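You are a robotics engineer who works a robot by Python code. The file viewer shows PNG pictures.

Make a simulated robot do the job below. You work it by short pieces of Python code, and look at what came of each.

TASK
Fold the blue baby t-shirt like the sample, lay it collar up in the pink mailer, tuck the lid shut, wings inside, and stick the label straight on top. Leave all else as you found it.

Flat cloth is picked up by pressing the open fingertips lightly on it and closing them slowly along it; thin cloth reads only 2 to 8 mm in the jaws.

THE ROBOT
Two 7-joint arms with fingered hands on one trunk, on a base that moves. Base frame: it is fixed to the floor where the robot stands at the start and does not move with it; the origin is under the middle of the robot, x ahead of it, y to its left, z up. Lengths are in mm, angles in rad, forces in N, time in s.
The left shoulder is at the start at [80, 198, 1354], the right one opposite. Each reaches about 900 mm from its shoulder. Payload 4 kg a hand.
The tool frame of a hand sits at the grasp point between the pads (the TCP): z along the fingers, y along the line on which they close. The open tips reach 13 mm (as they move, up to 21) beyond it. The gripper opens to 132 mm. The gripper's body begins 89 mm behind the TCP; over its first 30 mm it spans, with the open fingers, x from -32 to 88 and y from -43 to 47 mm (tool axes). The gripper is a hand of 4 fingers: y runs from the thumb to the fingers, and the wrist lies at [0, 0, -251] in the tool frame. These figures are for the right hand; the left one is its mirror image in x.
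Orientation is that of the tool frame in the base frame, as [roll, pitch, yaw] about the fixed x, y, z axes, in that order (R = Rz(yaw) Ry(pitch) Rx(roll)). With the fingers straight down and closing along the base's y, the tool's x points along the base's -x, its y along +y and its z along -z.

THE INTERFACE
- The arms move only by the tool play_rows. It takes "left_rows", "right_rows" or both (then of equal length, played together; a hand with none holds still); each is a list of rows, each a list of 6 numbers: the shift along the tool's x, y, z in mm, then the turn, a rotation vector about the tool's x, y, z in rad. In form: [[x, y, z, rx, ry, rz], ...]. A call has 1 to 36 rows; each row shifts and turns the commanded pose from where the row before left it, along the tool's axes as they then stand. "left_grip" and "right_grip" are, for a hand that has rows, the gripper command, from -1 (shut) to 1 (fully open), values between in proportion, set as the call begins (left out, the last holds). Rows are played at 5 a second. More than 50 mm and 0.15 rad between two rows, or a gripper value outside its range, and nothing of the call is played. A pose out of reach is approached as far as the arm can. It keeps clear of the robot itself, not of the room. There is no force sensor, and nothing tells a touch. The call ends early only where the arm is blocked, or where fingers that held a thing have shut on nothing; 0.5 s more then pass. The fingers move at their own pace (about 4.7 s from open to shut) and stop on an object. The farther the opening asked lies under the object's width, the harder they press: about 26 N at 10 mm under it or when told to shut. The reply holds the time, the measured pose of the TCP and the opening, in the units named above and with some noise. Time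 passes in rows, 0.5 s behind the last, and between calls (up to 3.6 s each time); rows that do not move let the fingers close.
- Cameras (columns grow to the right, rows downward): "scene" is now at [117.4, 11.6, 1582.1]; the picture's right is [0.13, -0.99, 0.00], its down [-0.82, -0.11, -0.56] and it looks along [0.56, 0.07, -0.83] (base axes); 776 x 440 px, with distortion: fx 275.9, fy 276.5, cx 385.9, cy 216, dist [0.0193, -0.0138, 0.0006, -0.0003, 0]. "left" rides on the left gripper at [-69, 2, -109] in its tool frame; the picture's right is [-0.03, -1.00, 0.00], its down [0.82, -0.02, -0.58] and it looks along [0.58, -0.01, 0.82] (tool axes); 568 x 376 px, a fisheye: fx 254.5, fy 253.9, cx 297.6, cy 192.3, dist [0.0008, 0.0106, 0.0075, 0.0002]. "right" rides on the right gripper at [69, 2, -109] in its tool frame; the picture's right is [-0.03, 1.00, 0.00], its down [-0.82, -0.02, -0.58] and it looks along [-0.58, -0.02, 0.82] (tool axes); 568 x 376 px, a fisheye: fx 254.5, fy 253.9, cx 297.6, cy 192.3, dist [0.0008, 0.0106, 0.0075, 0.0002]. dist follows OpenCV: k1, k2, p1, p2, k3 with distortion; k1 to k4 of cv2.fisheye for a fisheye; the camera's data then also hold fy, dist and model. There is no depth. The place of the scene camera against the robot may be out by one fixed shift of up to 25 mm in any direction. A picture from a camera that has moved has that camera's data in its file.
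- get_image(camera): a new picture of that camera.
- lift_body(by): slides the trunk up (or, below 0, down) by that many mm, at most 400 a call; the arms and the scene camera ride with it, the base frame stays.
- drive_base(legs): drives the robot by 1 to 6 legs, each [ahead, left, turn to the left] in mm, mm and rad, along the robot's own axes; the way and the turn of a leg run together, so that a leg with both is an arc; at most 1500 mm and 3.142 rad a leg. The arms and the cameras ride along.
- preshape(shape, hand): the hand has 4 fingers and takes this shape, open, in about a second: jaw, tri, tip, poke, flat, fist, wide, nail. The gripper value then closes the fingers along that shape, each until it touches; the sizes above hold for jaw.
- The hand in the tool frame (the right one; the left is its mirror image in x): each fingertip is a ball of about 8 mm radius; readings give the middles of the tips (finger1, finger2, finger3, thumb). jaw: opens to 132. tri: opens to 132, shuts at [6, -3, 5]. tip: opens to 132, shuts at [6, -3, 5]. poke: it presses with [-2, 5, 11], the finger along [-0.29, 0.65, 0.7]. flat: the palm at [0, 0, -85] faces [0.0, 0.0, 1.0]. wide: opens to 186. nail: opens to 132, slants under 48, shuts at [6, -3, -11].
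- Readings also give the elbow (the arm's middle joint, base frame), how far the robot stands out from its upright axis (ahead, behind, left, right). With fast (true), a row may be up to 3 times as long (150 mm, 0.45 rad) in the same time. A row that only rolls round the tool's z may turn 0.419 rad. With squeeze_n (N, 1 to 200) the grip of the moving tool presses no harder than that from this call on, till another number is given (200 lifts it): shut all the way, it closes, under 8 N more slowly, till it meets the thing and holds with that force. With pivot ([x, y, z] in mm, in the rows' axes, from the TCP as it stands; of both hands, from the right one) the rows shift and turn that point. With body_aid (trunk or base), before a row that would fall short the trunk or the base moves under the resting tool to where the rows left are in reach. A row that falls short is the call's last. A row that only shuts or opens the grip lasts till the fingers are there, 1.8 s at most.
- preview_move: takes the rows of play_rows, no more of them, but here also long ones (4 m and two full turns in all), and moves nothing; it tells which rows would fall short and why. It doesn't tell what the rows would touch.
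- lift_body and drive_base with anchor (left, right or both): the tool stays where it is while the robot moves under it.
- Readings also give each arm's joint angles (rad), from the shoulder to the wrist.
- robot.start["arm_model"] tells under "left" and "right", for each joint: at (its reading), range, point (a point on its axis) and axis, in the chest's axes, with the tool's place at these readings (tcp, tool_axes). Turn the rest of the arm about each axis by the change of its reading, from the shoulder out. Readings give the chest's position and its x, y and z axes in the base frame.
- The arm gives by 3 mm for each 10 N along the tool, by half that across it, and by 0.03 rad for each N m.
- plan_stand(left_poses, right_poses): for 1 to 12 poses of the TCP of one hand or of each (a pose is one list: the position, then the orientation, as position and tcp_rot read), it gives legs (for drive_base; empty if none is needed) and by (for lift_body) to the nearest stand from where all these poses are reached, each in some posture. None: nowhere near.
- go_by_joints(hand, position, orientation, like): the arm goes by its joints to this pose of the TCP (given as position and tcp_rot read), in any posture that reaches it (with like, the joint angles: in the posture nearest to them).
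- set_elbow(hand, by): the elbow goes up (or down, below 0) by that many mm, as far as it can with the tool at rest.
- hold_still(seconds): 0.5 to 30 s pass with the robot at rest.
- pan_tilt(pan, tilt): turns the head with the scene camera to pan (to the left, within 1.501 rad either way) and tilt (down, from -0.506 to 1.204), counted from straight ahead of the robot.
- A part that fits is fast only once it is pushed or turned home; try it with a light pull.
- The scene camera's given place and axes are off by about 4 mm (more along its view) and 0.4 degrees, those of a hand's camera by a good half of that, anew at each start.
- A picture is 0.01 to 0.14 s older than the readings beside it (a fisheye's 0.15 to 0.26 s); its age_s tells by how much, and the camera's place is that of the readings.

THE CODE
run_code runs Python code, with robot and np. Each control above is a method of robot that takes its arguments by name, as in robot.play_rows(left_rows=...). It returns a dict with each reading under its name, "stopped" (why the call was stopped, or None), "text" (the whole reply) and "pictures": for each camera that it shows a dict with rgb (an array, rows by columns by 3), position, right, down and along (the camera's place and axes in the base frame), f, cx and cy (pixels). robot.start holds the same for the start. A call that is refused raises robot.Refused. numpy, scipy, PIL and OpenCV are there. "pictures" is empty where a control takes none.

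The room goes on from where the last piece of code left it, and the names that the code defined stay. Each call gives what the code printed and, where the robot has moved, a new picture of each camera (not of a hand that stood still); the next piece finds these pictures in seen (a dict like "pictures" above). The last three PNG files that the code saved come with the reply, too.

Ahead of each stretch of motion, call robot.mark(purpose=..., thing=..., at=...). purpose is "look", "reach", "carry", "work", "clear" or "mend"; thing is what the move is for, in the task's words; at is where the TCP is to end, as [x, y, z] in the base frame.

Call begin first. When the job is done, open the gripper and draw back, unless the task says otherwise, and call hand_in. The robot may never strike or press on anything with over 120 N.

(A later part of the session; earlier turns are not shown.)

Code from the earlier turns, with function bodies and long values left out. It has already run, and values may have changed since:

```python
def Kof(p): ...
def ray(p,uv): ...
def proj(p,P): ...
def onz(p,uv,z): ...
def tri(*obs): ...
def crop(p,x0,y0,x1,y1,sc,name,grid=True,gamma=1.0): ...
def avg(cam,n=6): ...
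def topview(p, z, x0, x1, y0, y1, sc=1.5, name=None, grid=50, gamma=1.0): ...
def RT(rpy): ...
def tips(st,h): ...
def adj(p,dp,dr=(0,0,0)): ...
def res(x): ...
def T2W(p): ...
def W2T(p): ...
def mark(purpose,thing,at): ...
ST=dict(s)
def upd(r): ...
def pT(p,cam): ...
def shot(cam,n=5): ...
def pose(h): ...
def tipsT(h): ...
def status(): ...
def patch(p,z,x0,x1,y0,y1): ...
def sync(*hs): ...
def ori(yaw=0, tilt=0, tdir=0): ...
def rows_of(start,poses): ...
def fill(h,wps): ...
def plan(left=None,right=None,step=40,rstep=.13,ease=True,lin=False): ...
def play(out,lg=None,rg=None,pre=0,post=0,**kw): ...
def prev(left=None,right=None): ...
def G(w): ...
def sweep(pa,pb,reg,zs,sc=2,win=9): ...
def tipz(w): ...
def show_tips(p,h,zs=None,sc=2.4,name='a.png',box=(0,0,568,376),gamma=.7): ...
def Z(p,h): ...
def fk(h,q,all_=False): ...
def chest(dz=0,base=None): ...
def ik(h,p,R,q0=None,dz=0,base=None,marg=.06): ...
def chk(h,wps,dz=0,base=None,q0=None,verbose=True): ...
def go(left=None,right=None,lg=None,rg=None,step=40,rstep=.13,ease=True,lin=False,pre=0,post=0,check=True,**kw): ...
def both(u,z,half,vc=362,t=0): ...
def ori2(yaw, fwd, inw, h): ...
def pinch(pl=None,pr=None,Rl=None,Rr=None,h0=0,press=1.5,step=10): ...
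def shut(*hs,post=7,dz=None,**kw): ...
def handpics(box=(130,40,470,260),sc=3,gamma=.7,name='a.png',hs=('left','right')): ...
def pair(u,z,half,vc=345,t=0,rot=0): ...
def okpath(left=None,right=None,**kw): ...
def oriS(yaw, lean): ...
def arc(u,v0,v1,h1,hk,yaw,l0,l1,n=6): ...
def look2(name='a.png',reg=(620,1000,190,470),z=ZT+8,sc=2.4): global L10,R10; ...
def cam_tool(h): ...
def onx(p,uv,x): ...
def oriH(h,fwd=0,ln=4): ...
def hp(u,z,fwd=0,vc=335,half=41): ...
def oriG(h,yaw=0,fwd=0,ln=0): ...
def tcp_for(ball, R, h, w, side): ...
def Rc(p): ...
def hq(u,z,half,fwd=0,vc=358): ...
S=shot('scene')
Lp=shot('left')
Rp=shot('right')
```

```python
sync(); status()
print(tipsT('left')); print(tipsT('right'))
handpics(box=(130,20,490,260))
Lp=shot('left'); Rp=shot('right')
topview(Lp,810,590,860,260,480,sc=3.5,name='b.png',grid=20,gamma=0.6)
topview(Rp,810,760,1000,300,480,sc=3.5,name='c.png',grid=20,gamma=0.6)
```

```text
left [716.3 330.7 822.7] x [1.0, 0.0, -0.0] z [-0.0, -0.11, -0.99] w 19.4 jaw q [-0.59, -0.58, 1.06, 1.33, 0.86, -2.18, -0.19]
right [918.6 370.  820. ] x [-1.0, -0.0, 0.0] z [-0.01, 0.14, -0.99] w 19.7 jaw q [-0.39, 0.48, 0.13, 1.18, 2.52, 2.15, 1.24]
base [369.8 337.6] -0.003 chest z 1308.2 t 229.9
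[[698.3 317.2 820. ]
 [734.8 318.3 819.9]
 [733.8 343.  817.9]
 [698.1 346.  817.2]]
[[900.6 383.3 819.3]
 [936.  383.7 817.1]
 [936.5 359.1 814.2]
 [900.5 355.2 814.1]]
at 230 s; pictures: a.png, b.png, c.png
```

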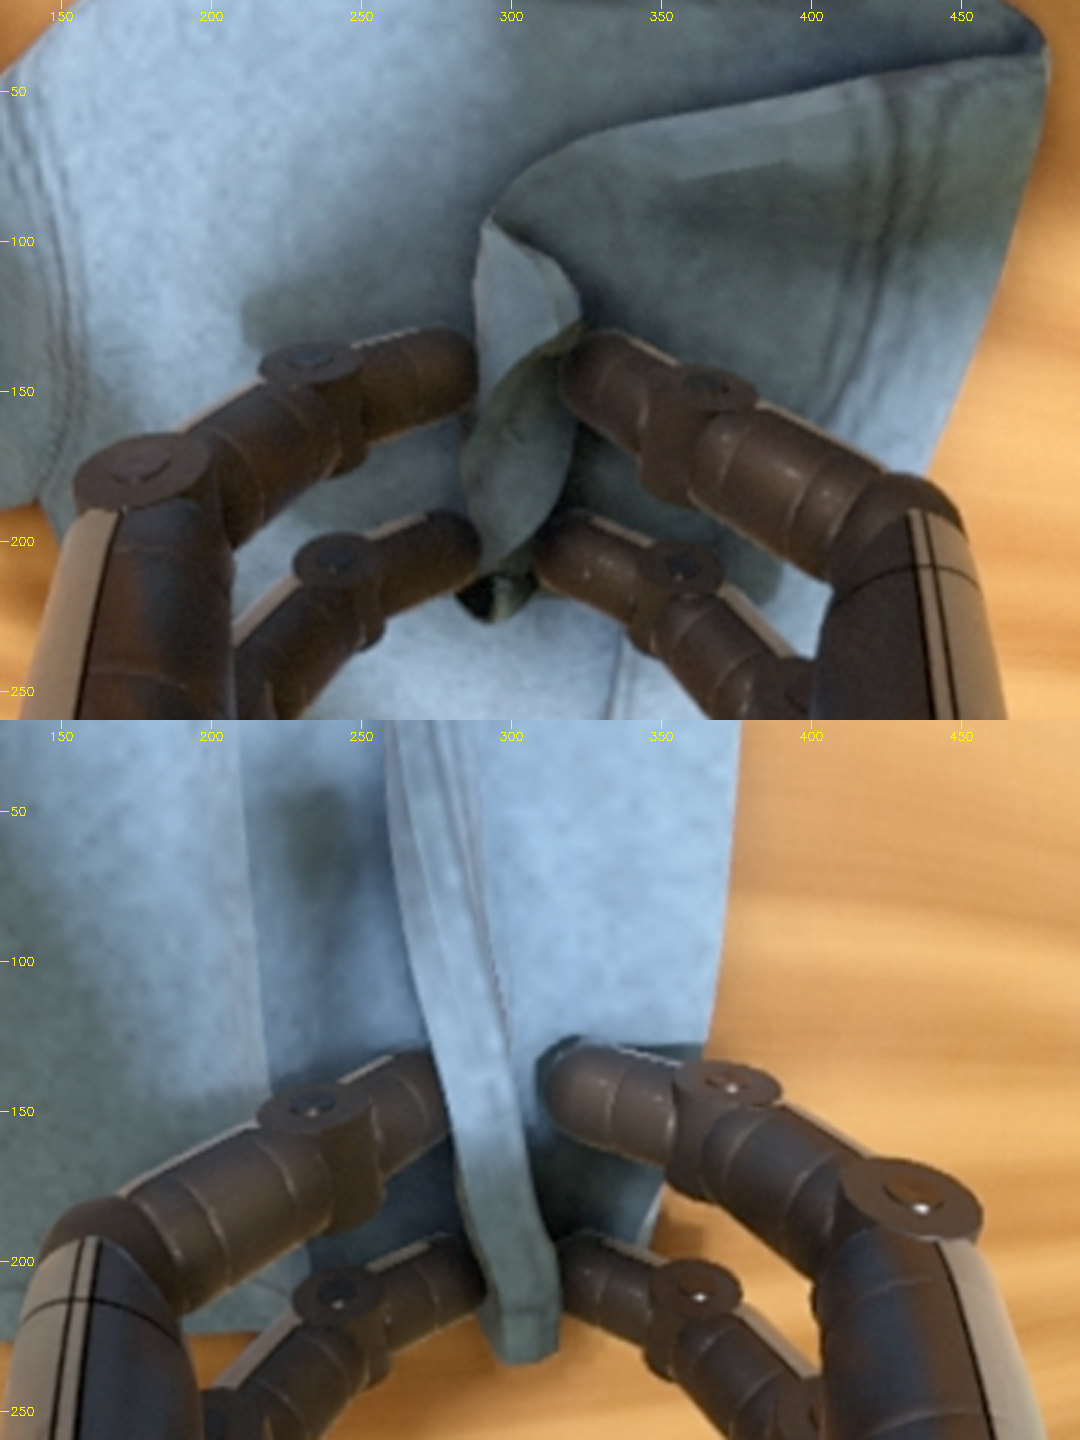

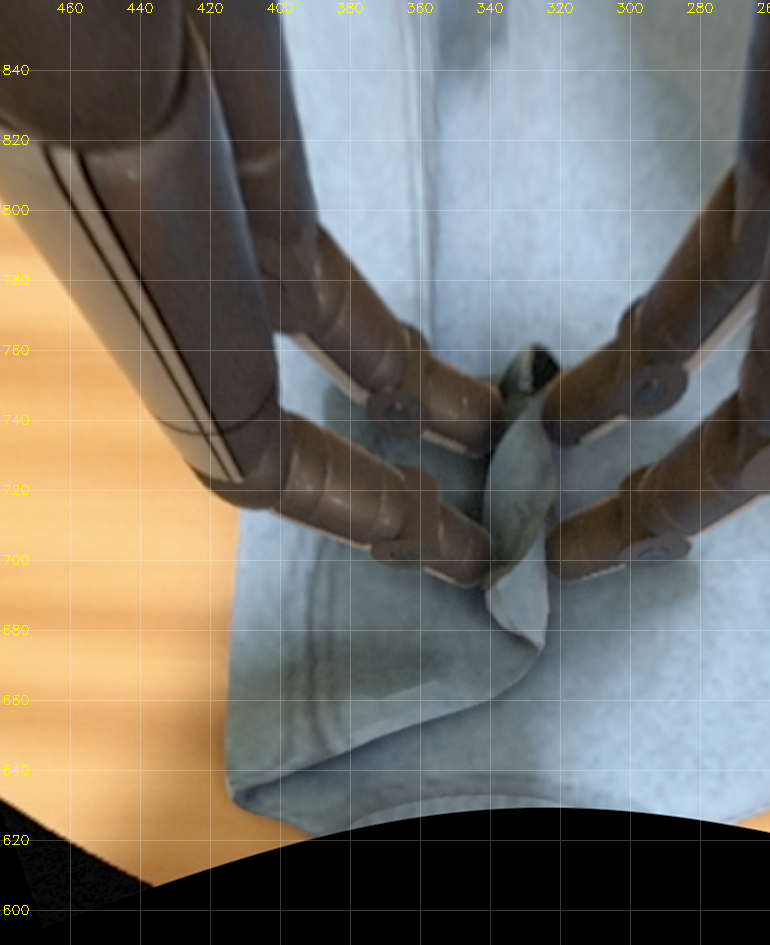

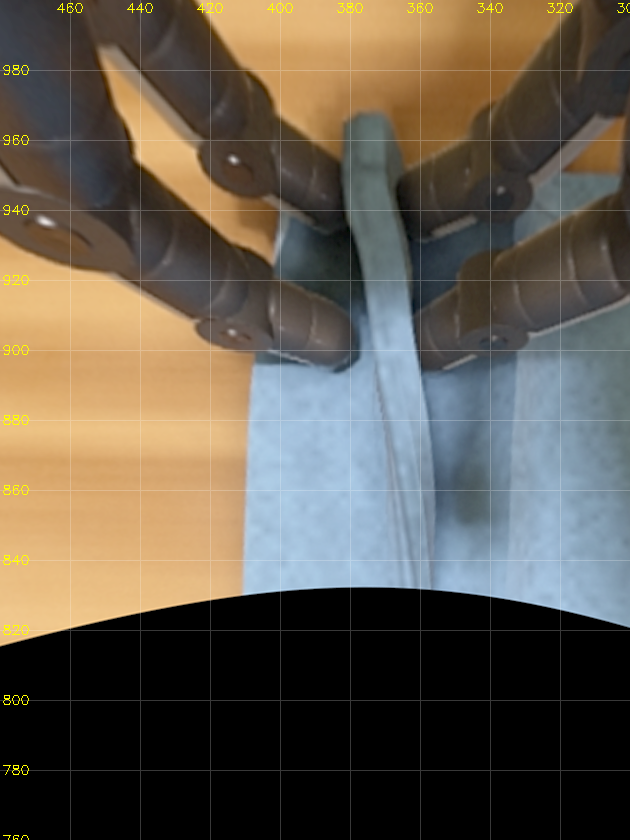

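```python
mark('clear','left side of the blue t-shirt',(718,303,850))
L=[((716,318,823),oriS(-180,-4)),((716,306,826),oriS(-180,-2)),((717,302,850),ori(-180))]
R=[((918,364,825),oriS(0,5)),((918,356,829),oriS(0,2)),((918,352,852),ori(0))]
go(left=L,right=R,step=10,ease=False)
mark('reach','right sleeve and hem corner of the blue t-shirt',(716,175,815))
L=[((735,345,872),ori(-180)),((800,375,880),ori(-180)),((895,320,875),ori(-180)),((918,221,845),ori(-180))]
R=[((915,290,872),ori(0)),((865,205,880),ori(0)),((770,175,875),ori(0)),((712,163,848),ori(0))]
go(left=L,right=R,lg=G(31),rg=G(31))
status()
S=shot('scene'); Lp=shot('left'); Rp=shot('right')
topview(S,807,560,1020,80,520,sc=2,name='a.png',grid=50,gamma=0.8)
topview(Rp,805,600,860,90,330,sc=3.5,name='b.png',grid=20,gamma=0.6)
topview(Lp,805,800,1000,160,440,sc=3.5,name='c.png',grid=20,gamma=0.6)
```

```text
STOPPED: stopped in row 2 (left hand): the arm was blocked (arm near the other arm); the commanded pose is now the measured one
time: 230.9
left_position: [745.5, 250.5, 823.5]
left_tcp_rot: [3.047, 0.007, -0.099]
left_width: 17.0
left_shape: jaw
left_fingertips: [[-18.6, 13.9, 3.8], [18.0, 13.7, 4.2], [16.8, -13.4, 4.4], [-17.6, -16.2, 5.1]]
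left_joint angles: [-0.611, -0.571, 1.073, 1.309, 0.855, -2.194, -0.166]
left_elbow: [517.0, 473.0, 1037.0]
right_position: [951.8, 271.8, 823.0]
right_tcp_rot: [3.028, 0.0, 3.039]
right_width: 17.8
right_shape: jaw
right_fingertips: [[17.7, 14.7, 5.5], [-17.9, 15.1, 5.4], [-17.6, -15.1, 4.9], [18.6, -15.8, 4.1]]
right_joint angles: [-0.4, 0.476, 0.134, 1.178, 2.491, 2.168, 1.234]
left [917.8 220.2 845.2] err [-0.2 -0.8  0.2] rot err 0.005 w 31.3
right [711.9 162.  847.5] err [-0.1 -1.  -0.5] rot err 0.004 w 31.9
left [917.8 220.2 845.2] x [1.0, 0.0, -0.0] z [-0.0, 0.0, -1.0] w 31.3 jaw q [-0.59, 0.58, 0.52, 0.52, 0.65, -1.98, -0.33]
right [711.9 162.  847.5] x [-1.0, -0.0, 0.0] z [-0.0, 0.0, -1.0] w 31.9 jaw q [-0.08, -0.51, 0.62, 1.92, 1.94, 2.76, 0.45]
base [369.8 337.6] -0.003 chest z 1304.8 t 233.9
at 234 s; pictures: scene, right, left, a.png, b.png, c.png
```

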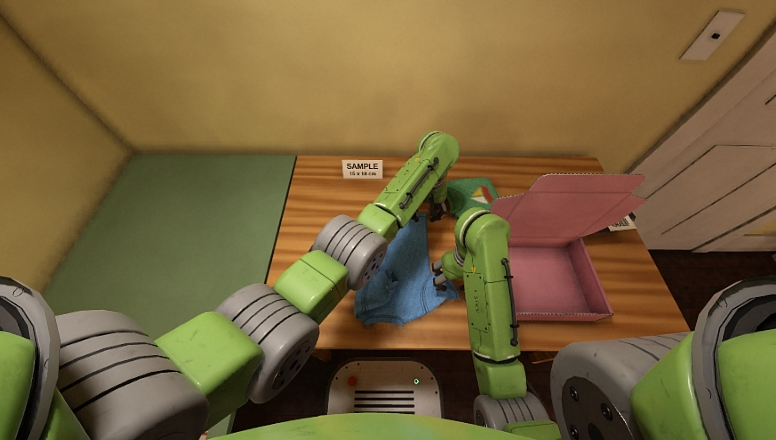

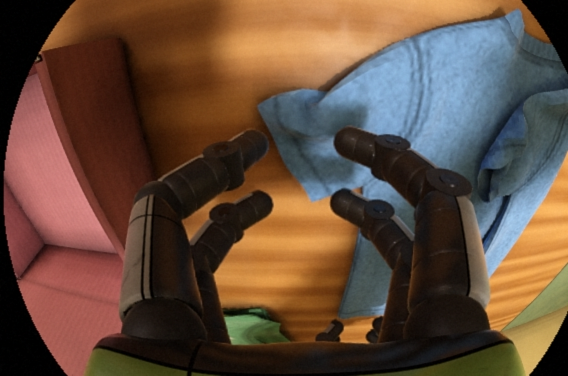

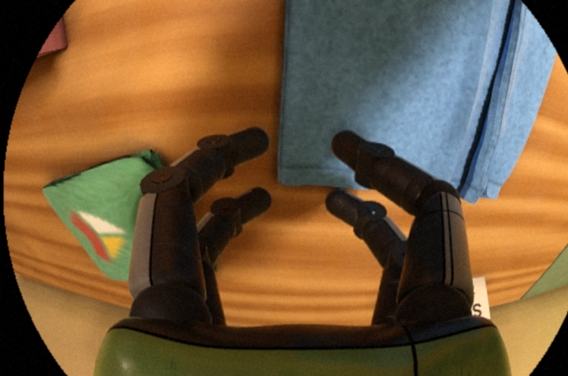

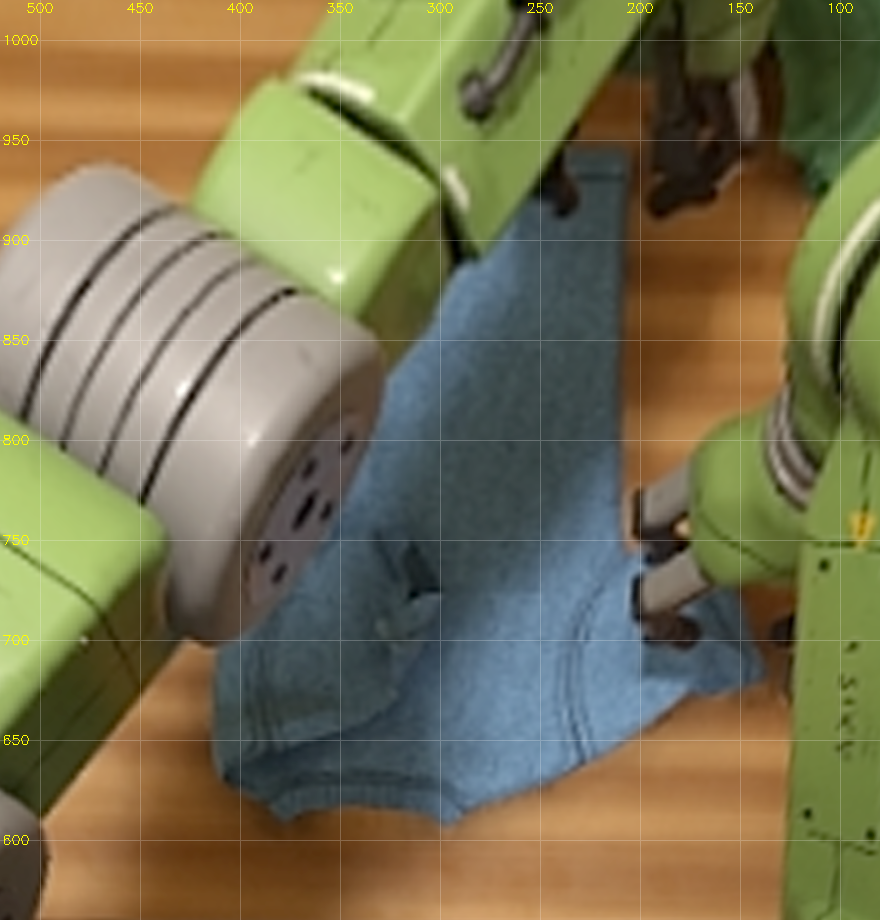

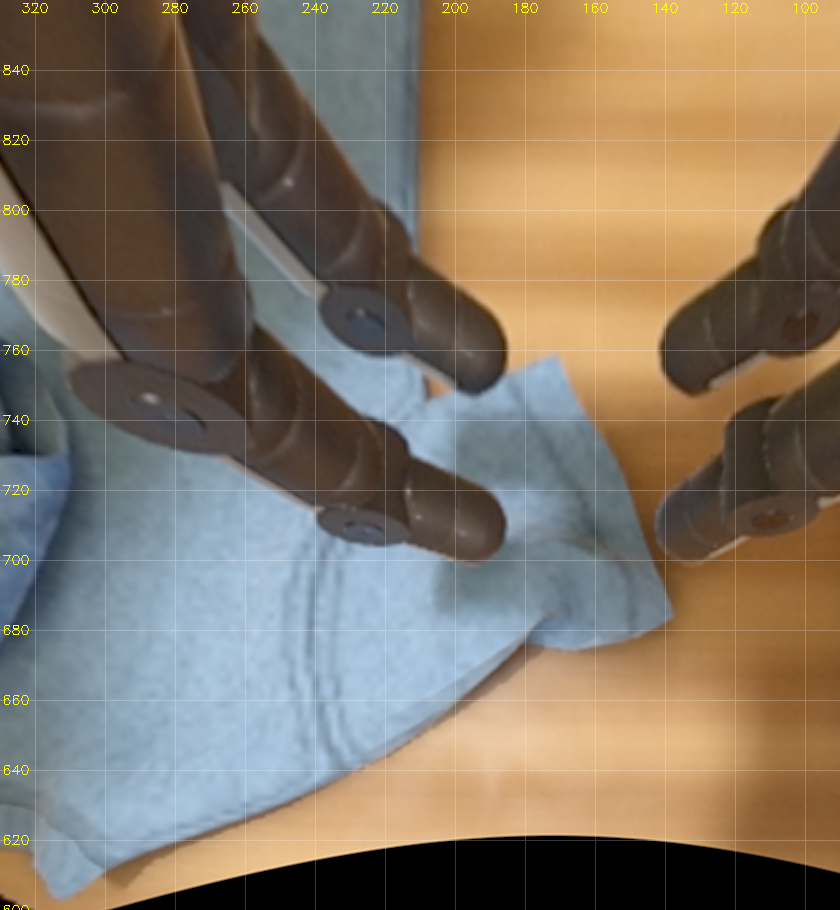

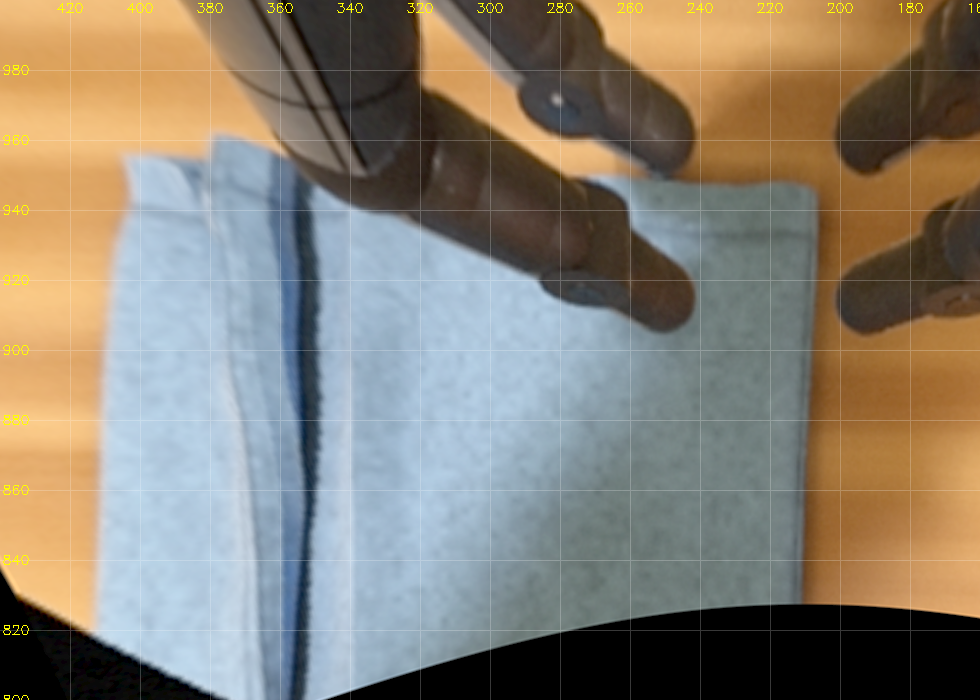

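```python
crop(Lp,380,0,568,240,5,'a.png',gamma=0.8)
crop(Rp,400,0,568,330,4,'b.png',gamma=0.8)
print(Lp['position'],Rp['position'],S['position'])
```

```text
[848.3 218.4 954.3] [642.4 163.6 956.5] [ 466.   330.7 1534.5]
at 234 s; pictures: a.png, b.png
```

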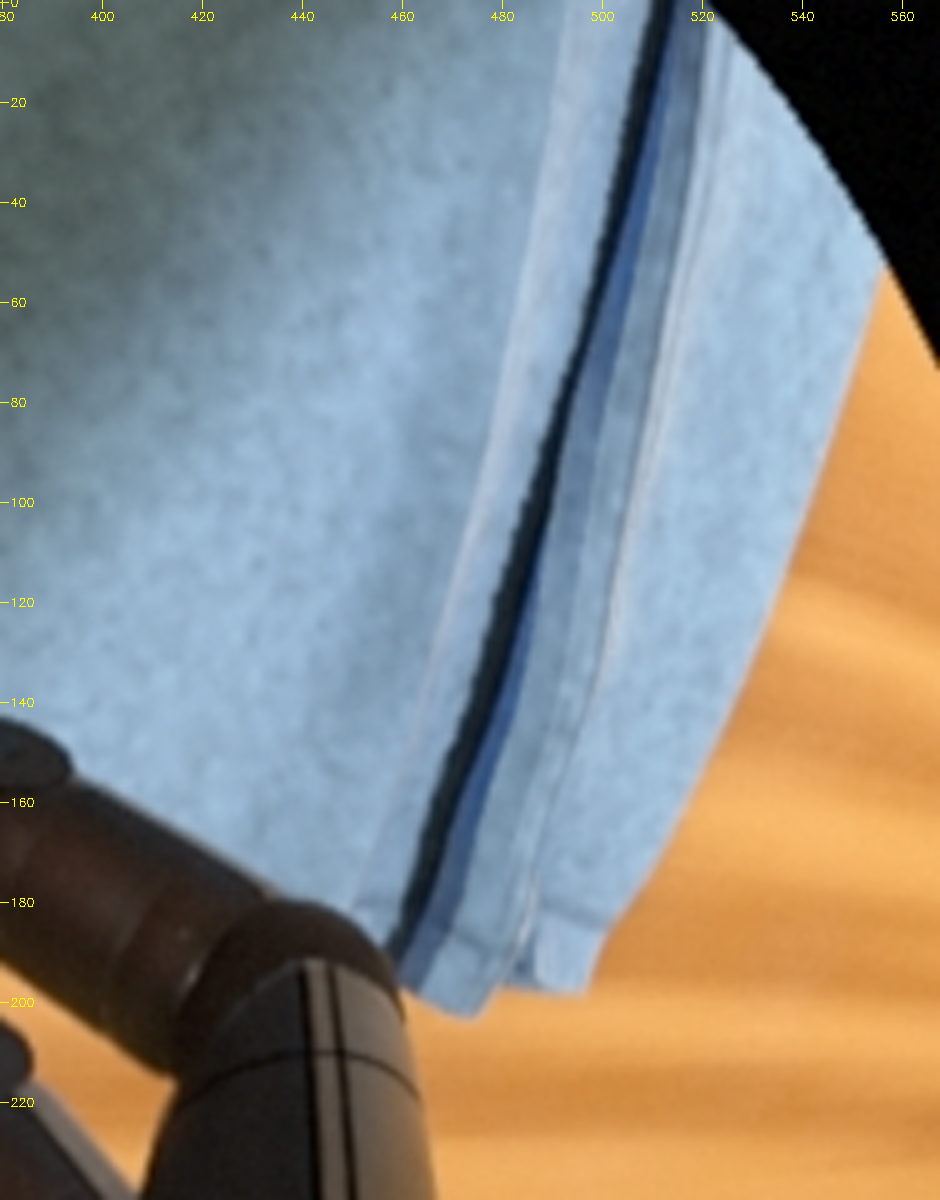

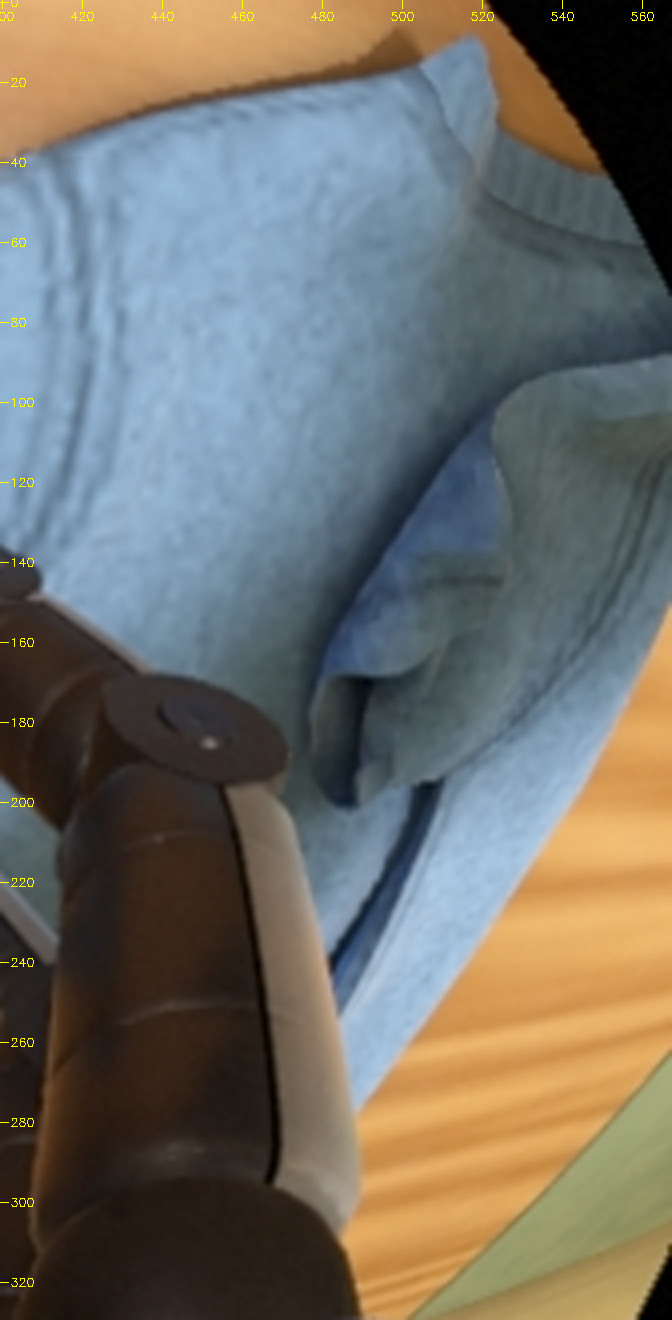

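```python
mark('reach','right sleeve and hem corner of the blue t-shirt',(714,178,815))
go(left=[((914,219,826),ori(-180)),((914,219,814.8),ori(-180))],right=[((714,164,826),ori(0)),((714,164,814.8),ori(0))],step=14)
go(left=[((914,233.5,814.8),ori(-180))],right=[((714,178.5,814.8),ori(0))],lg=-1,rg=-1,step=2.8,ease=False,post=4,check=False)
tl=tipsT('left'); tr=tipsT('right')
print(tl,tr)
gaps=lambda t:(round(float(np.linalg.norm(t[0]-t[3])),1),round(float(np.linalg.norm(t[1]-t[2])),1))
print(gaps(tl),gaps(tr))
handpics()
print(okpath(left=arc(914,233.5,292,10,0.88,-180,0,-20),right=arc(714,178.5,332,12,0.8,0,0,12)))
```

```text
left [914.2 217.5 815.3] err [ 0.2 -1.5  0.5] rot err 0.003 w 30.2
right [714.2 163.  815.5] err [ 0.2 -1.   0.7] rot err 0.007 w 30.8
left [913.6 232.2 816.3] err [-0.4 -1.3  1.5] rot err 0.003 w 0.0
right [714.4 177.2 815.3] err [ 0.4 -1.3  0.5] rot err 0.004 w 0.0
[[895.6 222.2 809.8]
 [930.8 227.6 811.6]
 [932.  235.9 811.6]
 [894.1 235.4 809.5]] [[696.3 185.5 809.9]
 [733.1 182.1 810.3]
 [732.7 168.7 809.4]
 [696.4 169.5 809.3]]
(13.3, 8.4) (16.0, 13.4)
(True, 'every row is in reach\nleft fingertips at the last pose, as now bent (base frame): [[920.0, 186.0, 825.0], [956.0, 188.0, 824.0], [957.0, 196.0, 821.0], [920.0, 200.0, 820.0]]\nright fingertips at the last pose, as now bent (base frame): [[727.0, 267.0, 825.0], [763.0, 260.0, 825.0], [761.0, 247.0, 821.0], [726.0, 253.0, 821.0]]')
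at 240 s; pictures: scene, right, left, a.png
```

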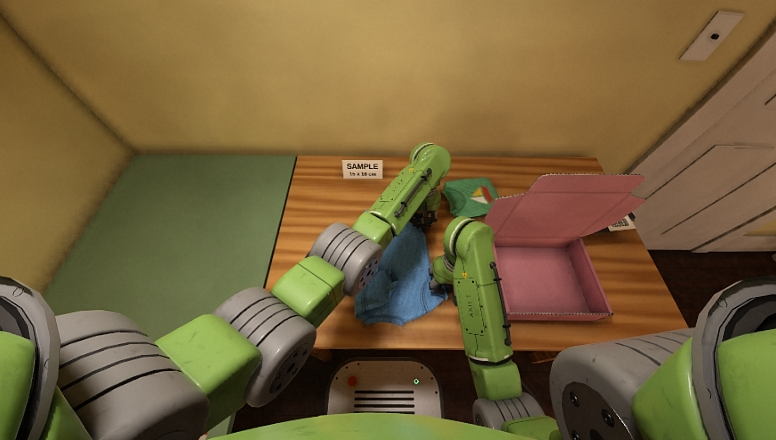

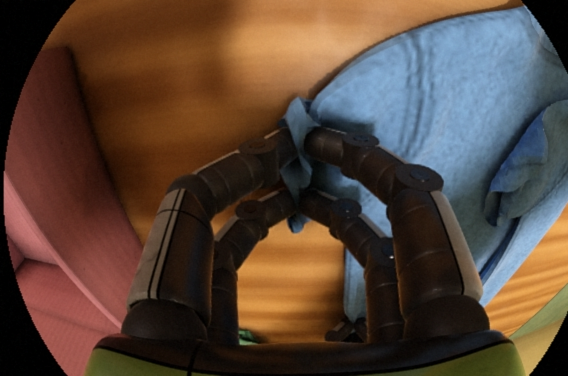

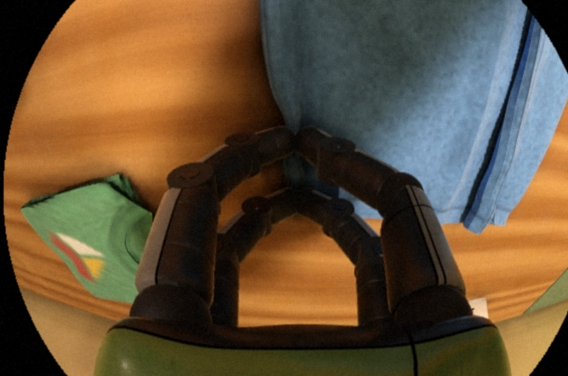

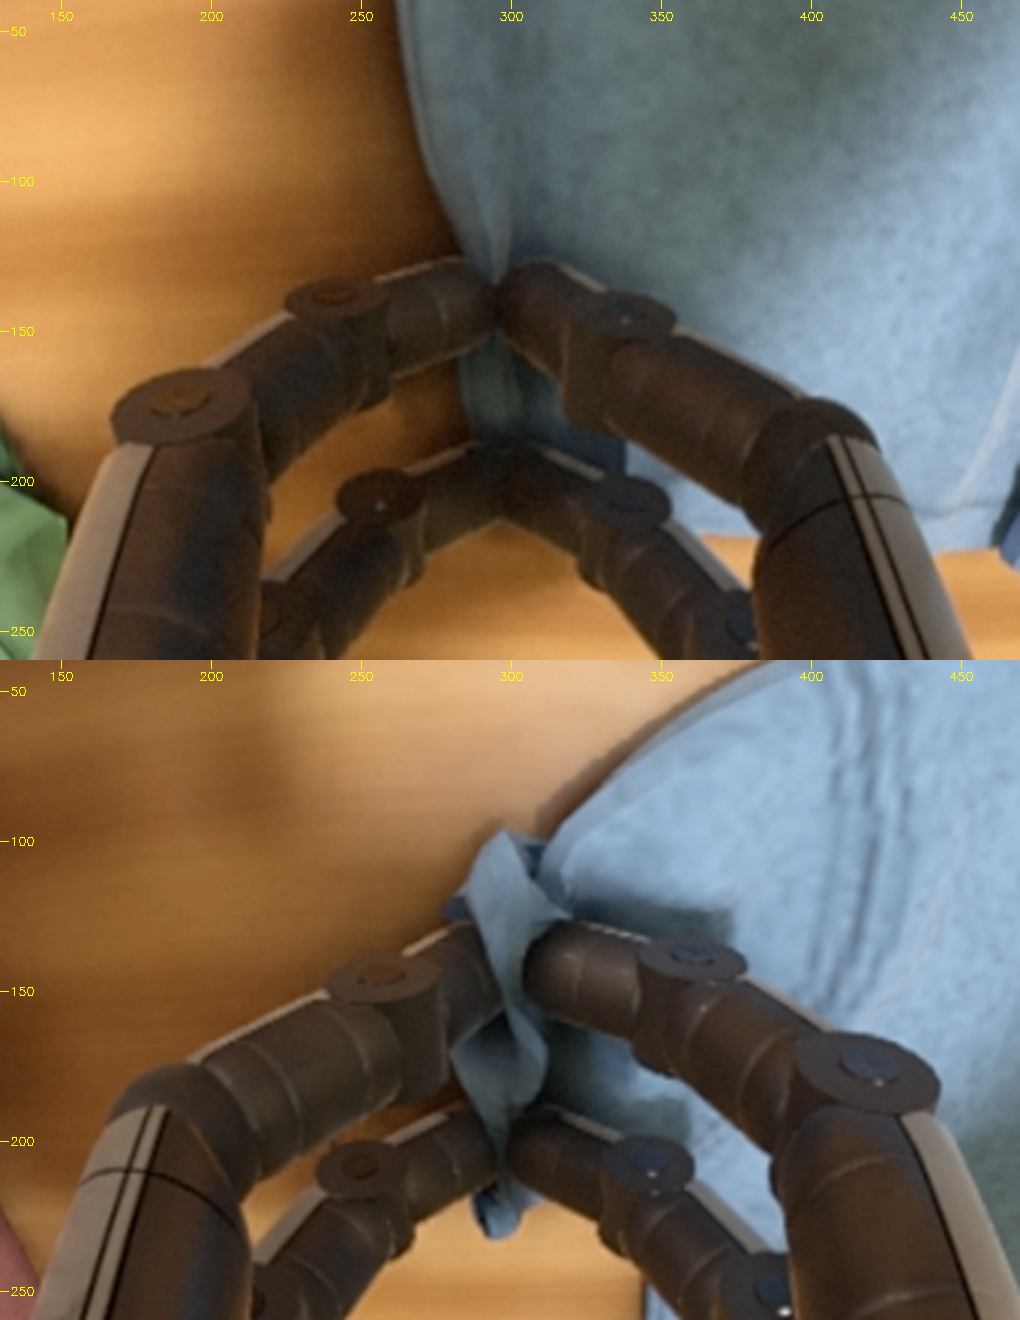

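```python
mark('mend','right hem corner of the blue t-shirt',(913,234,814))
Rl=oriG('left',0,0,0)
from scipy.spatial.transform import Rotation as Rot_
Rfar=Rot_.from_rotvec([0,np.radians(2.5),0]).as_matrix()@ori(-180)   # far pair lower
print((Rfar@np.array([18,0,5])).round(1),(Rfar@np.array([-18,0,5])).round(1))
go(left=[((913,224,817.5),Rfar),((912.5,218,817),Rfar)],lg=G(34),step=2.4,ease=False,post=2,check=False)
print(tipsT('left'))
handpics(hs=('left',))
```

```text
[17.8  0.  -5.8] [-18.2  -0.   -4.2]
left [912.  216.8 817.1] err [-0.5 -1.2  0.1] rot err 0.008 w 34.0
[[894.2 193.1 813.3]
 [930.  191.4 811.4]
 [929.9 240.6 812. ]
 [893.4 241.8 813.2]]
at 242 s; pictures: scene, left, a.png
```

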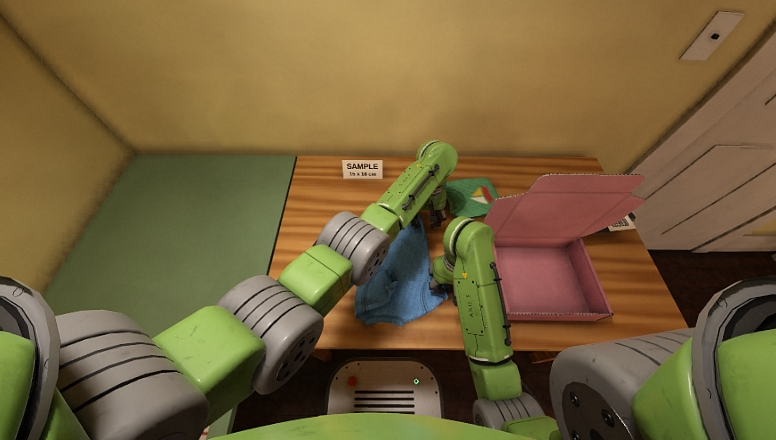

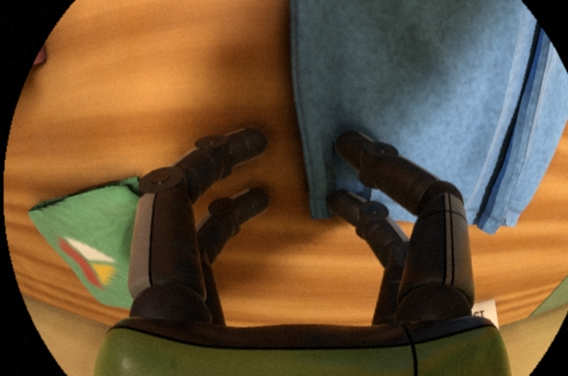

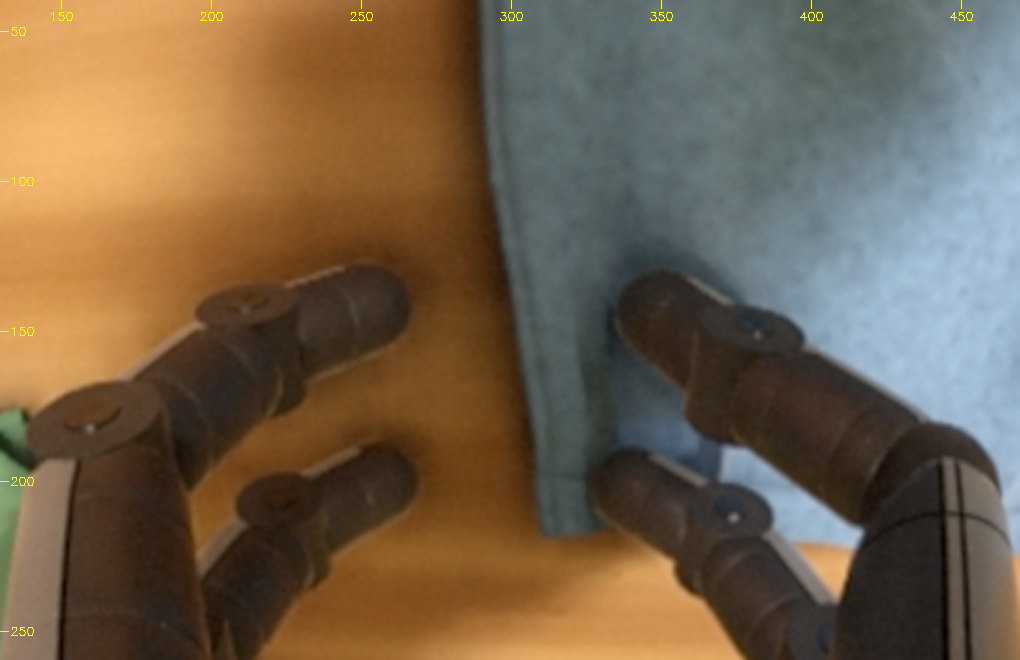

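```python
go(left=[((912.5,221,819.5),Rfar),((912.5,225.5,818),Rfar),((912.5,226,813.6),Rfar)],step=6,ease=False,check=False)
go(left=[((912.5,242,813.6),Rfar)],lg=-1,step=2.8,ease=False,post=4,check=False)
tl=tipsT('left'); print(tl,gaps(tl))
handpics(hs=('left',))
```

```text
left [912.2 225.3 815.3] err [-0.3 -0.7  1.7] rot err 0.008 w 34.6
left [912.6 241.3 816.7] err [ 0.1 -0.7  3.1] rot err 0.011 w 0.0
[[894.3 232.5 810.4]
 [930.8 235.4 809.2]
 [930.7 249.8 810. ]
 [893.  248.3 810.8]] (15.9, 14.4)
at 249 s; pictures: scene, left, a.png
```

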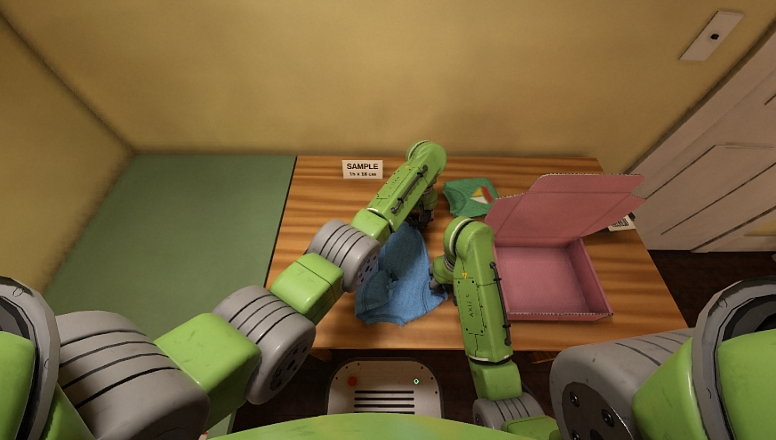

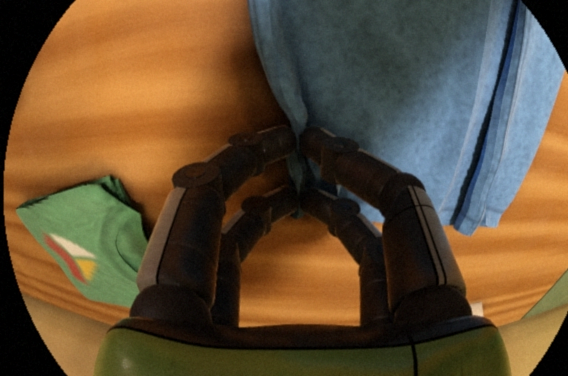

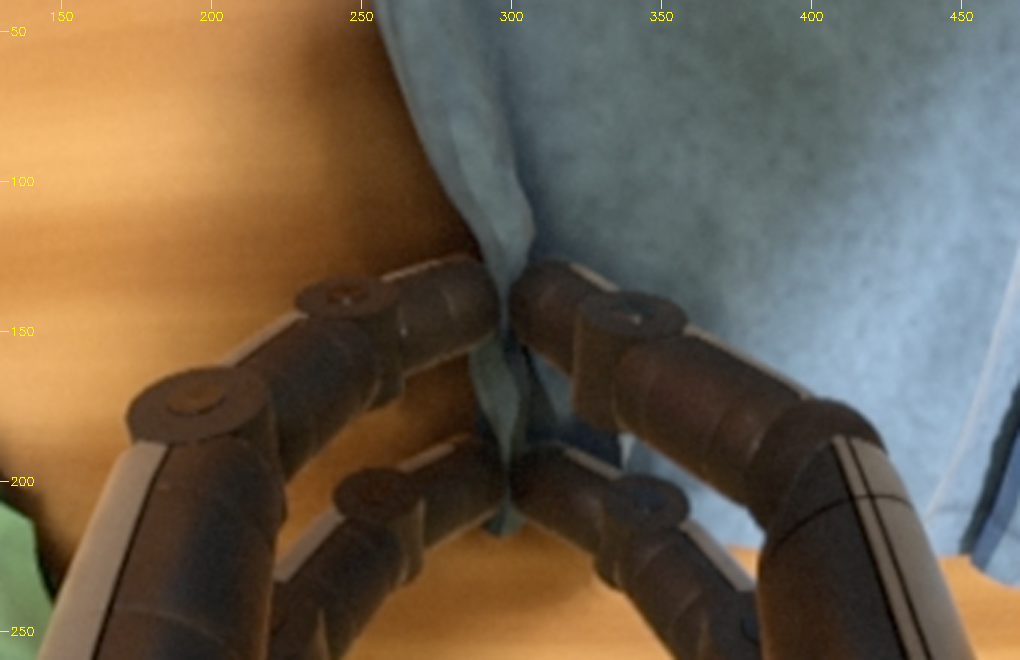

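```python
mark('work','right side of the blue t-shirt (fold)',(714,332,829))
go(left=arc(912.5,242,288,10,0.9,-180,0,-20),right=arc(714,178.5,332,12,0.8,0,0,12),step=22)
status()
tl=tipsT('left'); tr=tipsT('right'); print(tl,tr,gaps(tl),gaps(tr))
S=shot('scene'); Lp=shot('left'); Rp=shot('right')
topview(S,810,560,1020,150,520,sc=2,name='a.png',grid=50,gamma=0.8)
topview(Rp,811,590,860,220,440,sc=3.5,name='b.png',grid=20,gamma=0.6)
topview(Lp,811,780,1000,220,440,sc=3.5,name='c.png',grid=20,gamma=0.6)
```

```text
left [912.  288.4 826.9] err [-0.5  0.4  0.4] rot err 0.002 w 0.0
right [714.  331.4 828.5] err [ 0.  -0.6  0. ] rot err 0.005 w 0.0
left [912.  288.4 826.9] x [1.0, 0.0, 0.0] z [0.0, -0.34, -0.94] w 0.0 jaw q [-0.34, 0.17, 0.72, 0.8, 0.94, -1.91, -0.6]
right [714.  331.4 828.5] x [-1.0, 0.0, -0.0] z [0.0, 0.21, -0.98] w 0.0 jaw q [-0.48, -0.2, 0.23, 1.99, 2.37, 2.47, 1.17]
base [369.8 337.6] -0.003 chest z 1305.6 t 251.8
[[893.9 277.7 823.4]
 [929.7 280.3 822.5]
 [929.8 292.8 819. ]
 [893.7 291.2 818.4]] [[695.9 340.6 824.9]
 [732.7 337.2 824.6]
 [732.3 324.2 821. ]
 [696.  325.1 821.1]] (14.4, 13.0) (16.0, 13.4)
at 252 s; pictures: scene, right, left, a.png, b.png, c.png
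```

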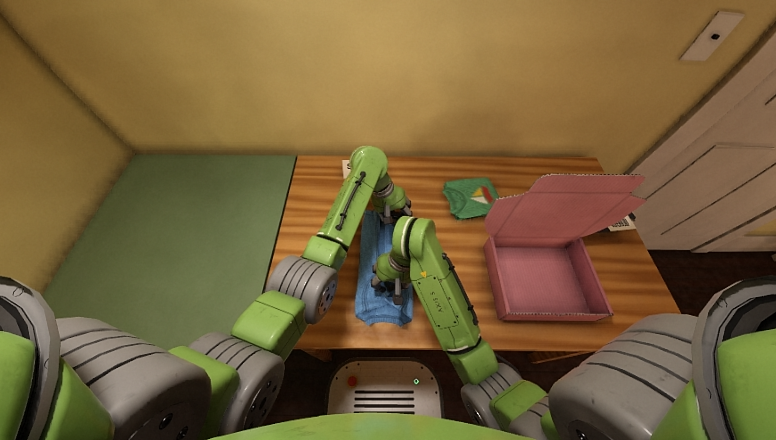

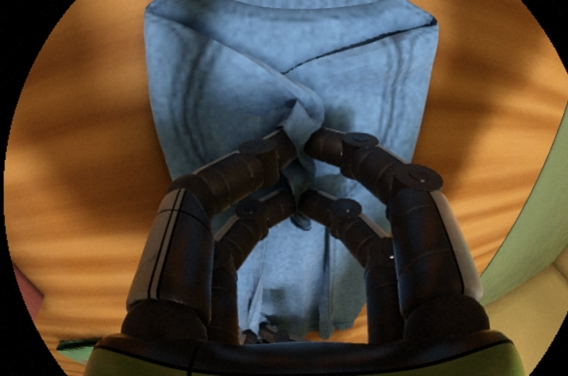

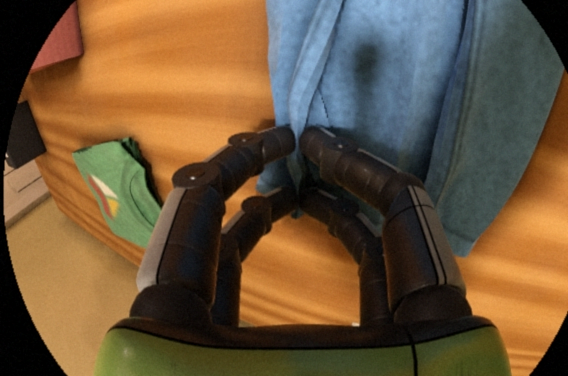

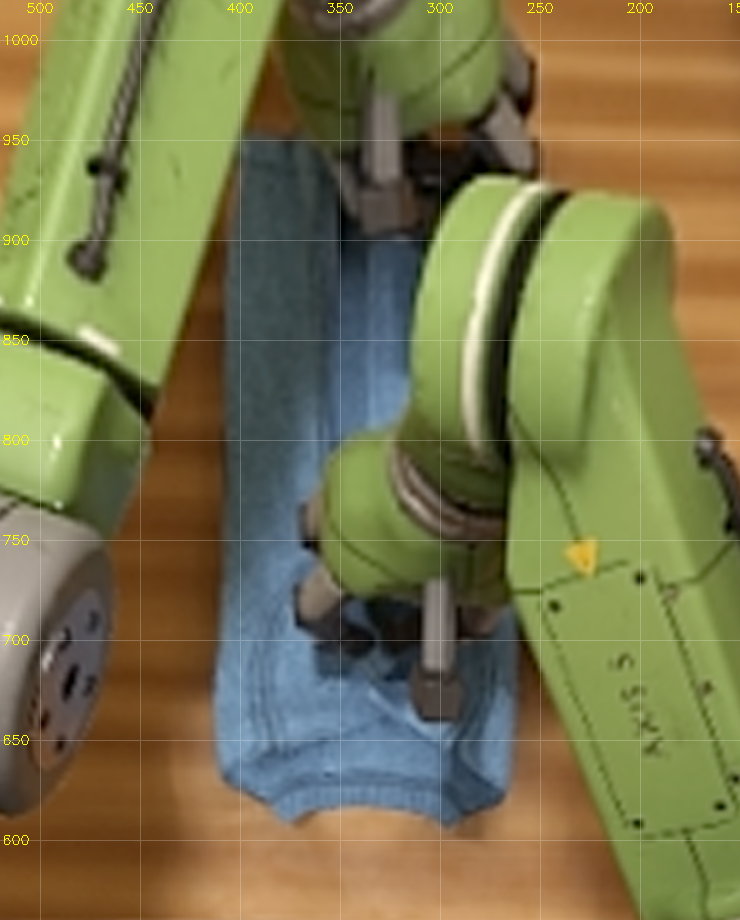

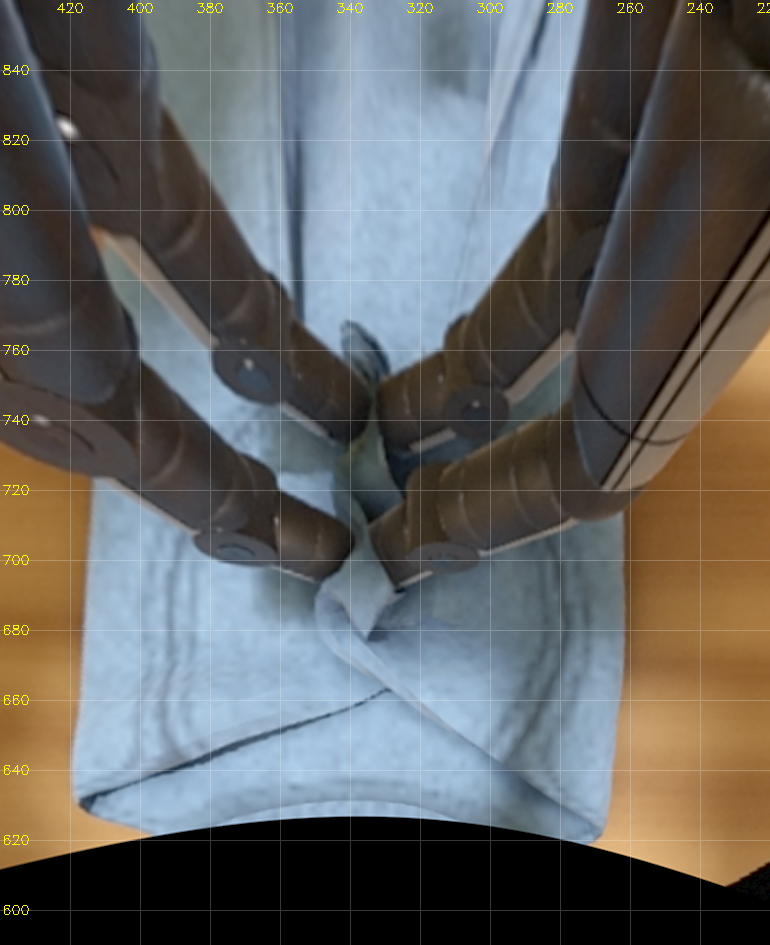

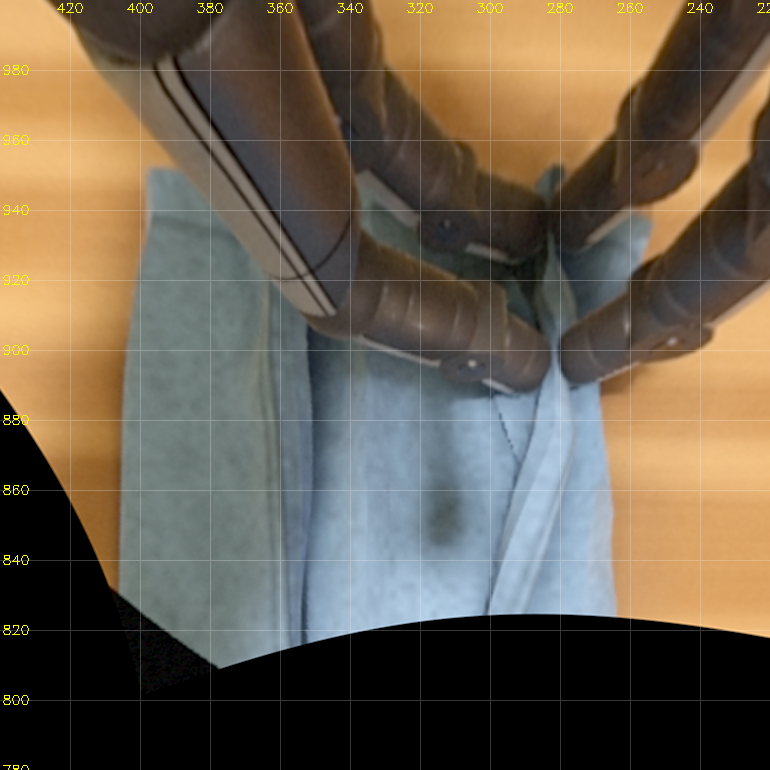

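```python
crop(Lp,220,60,400,260,5.5,'a.png',gamma=0.6)
crop(Rp,220,260,380,350,6,'b.png',gamma=0.7)
```

```text
at 252 s; pictures: a.png, b.png
```

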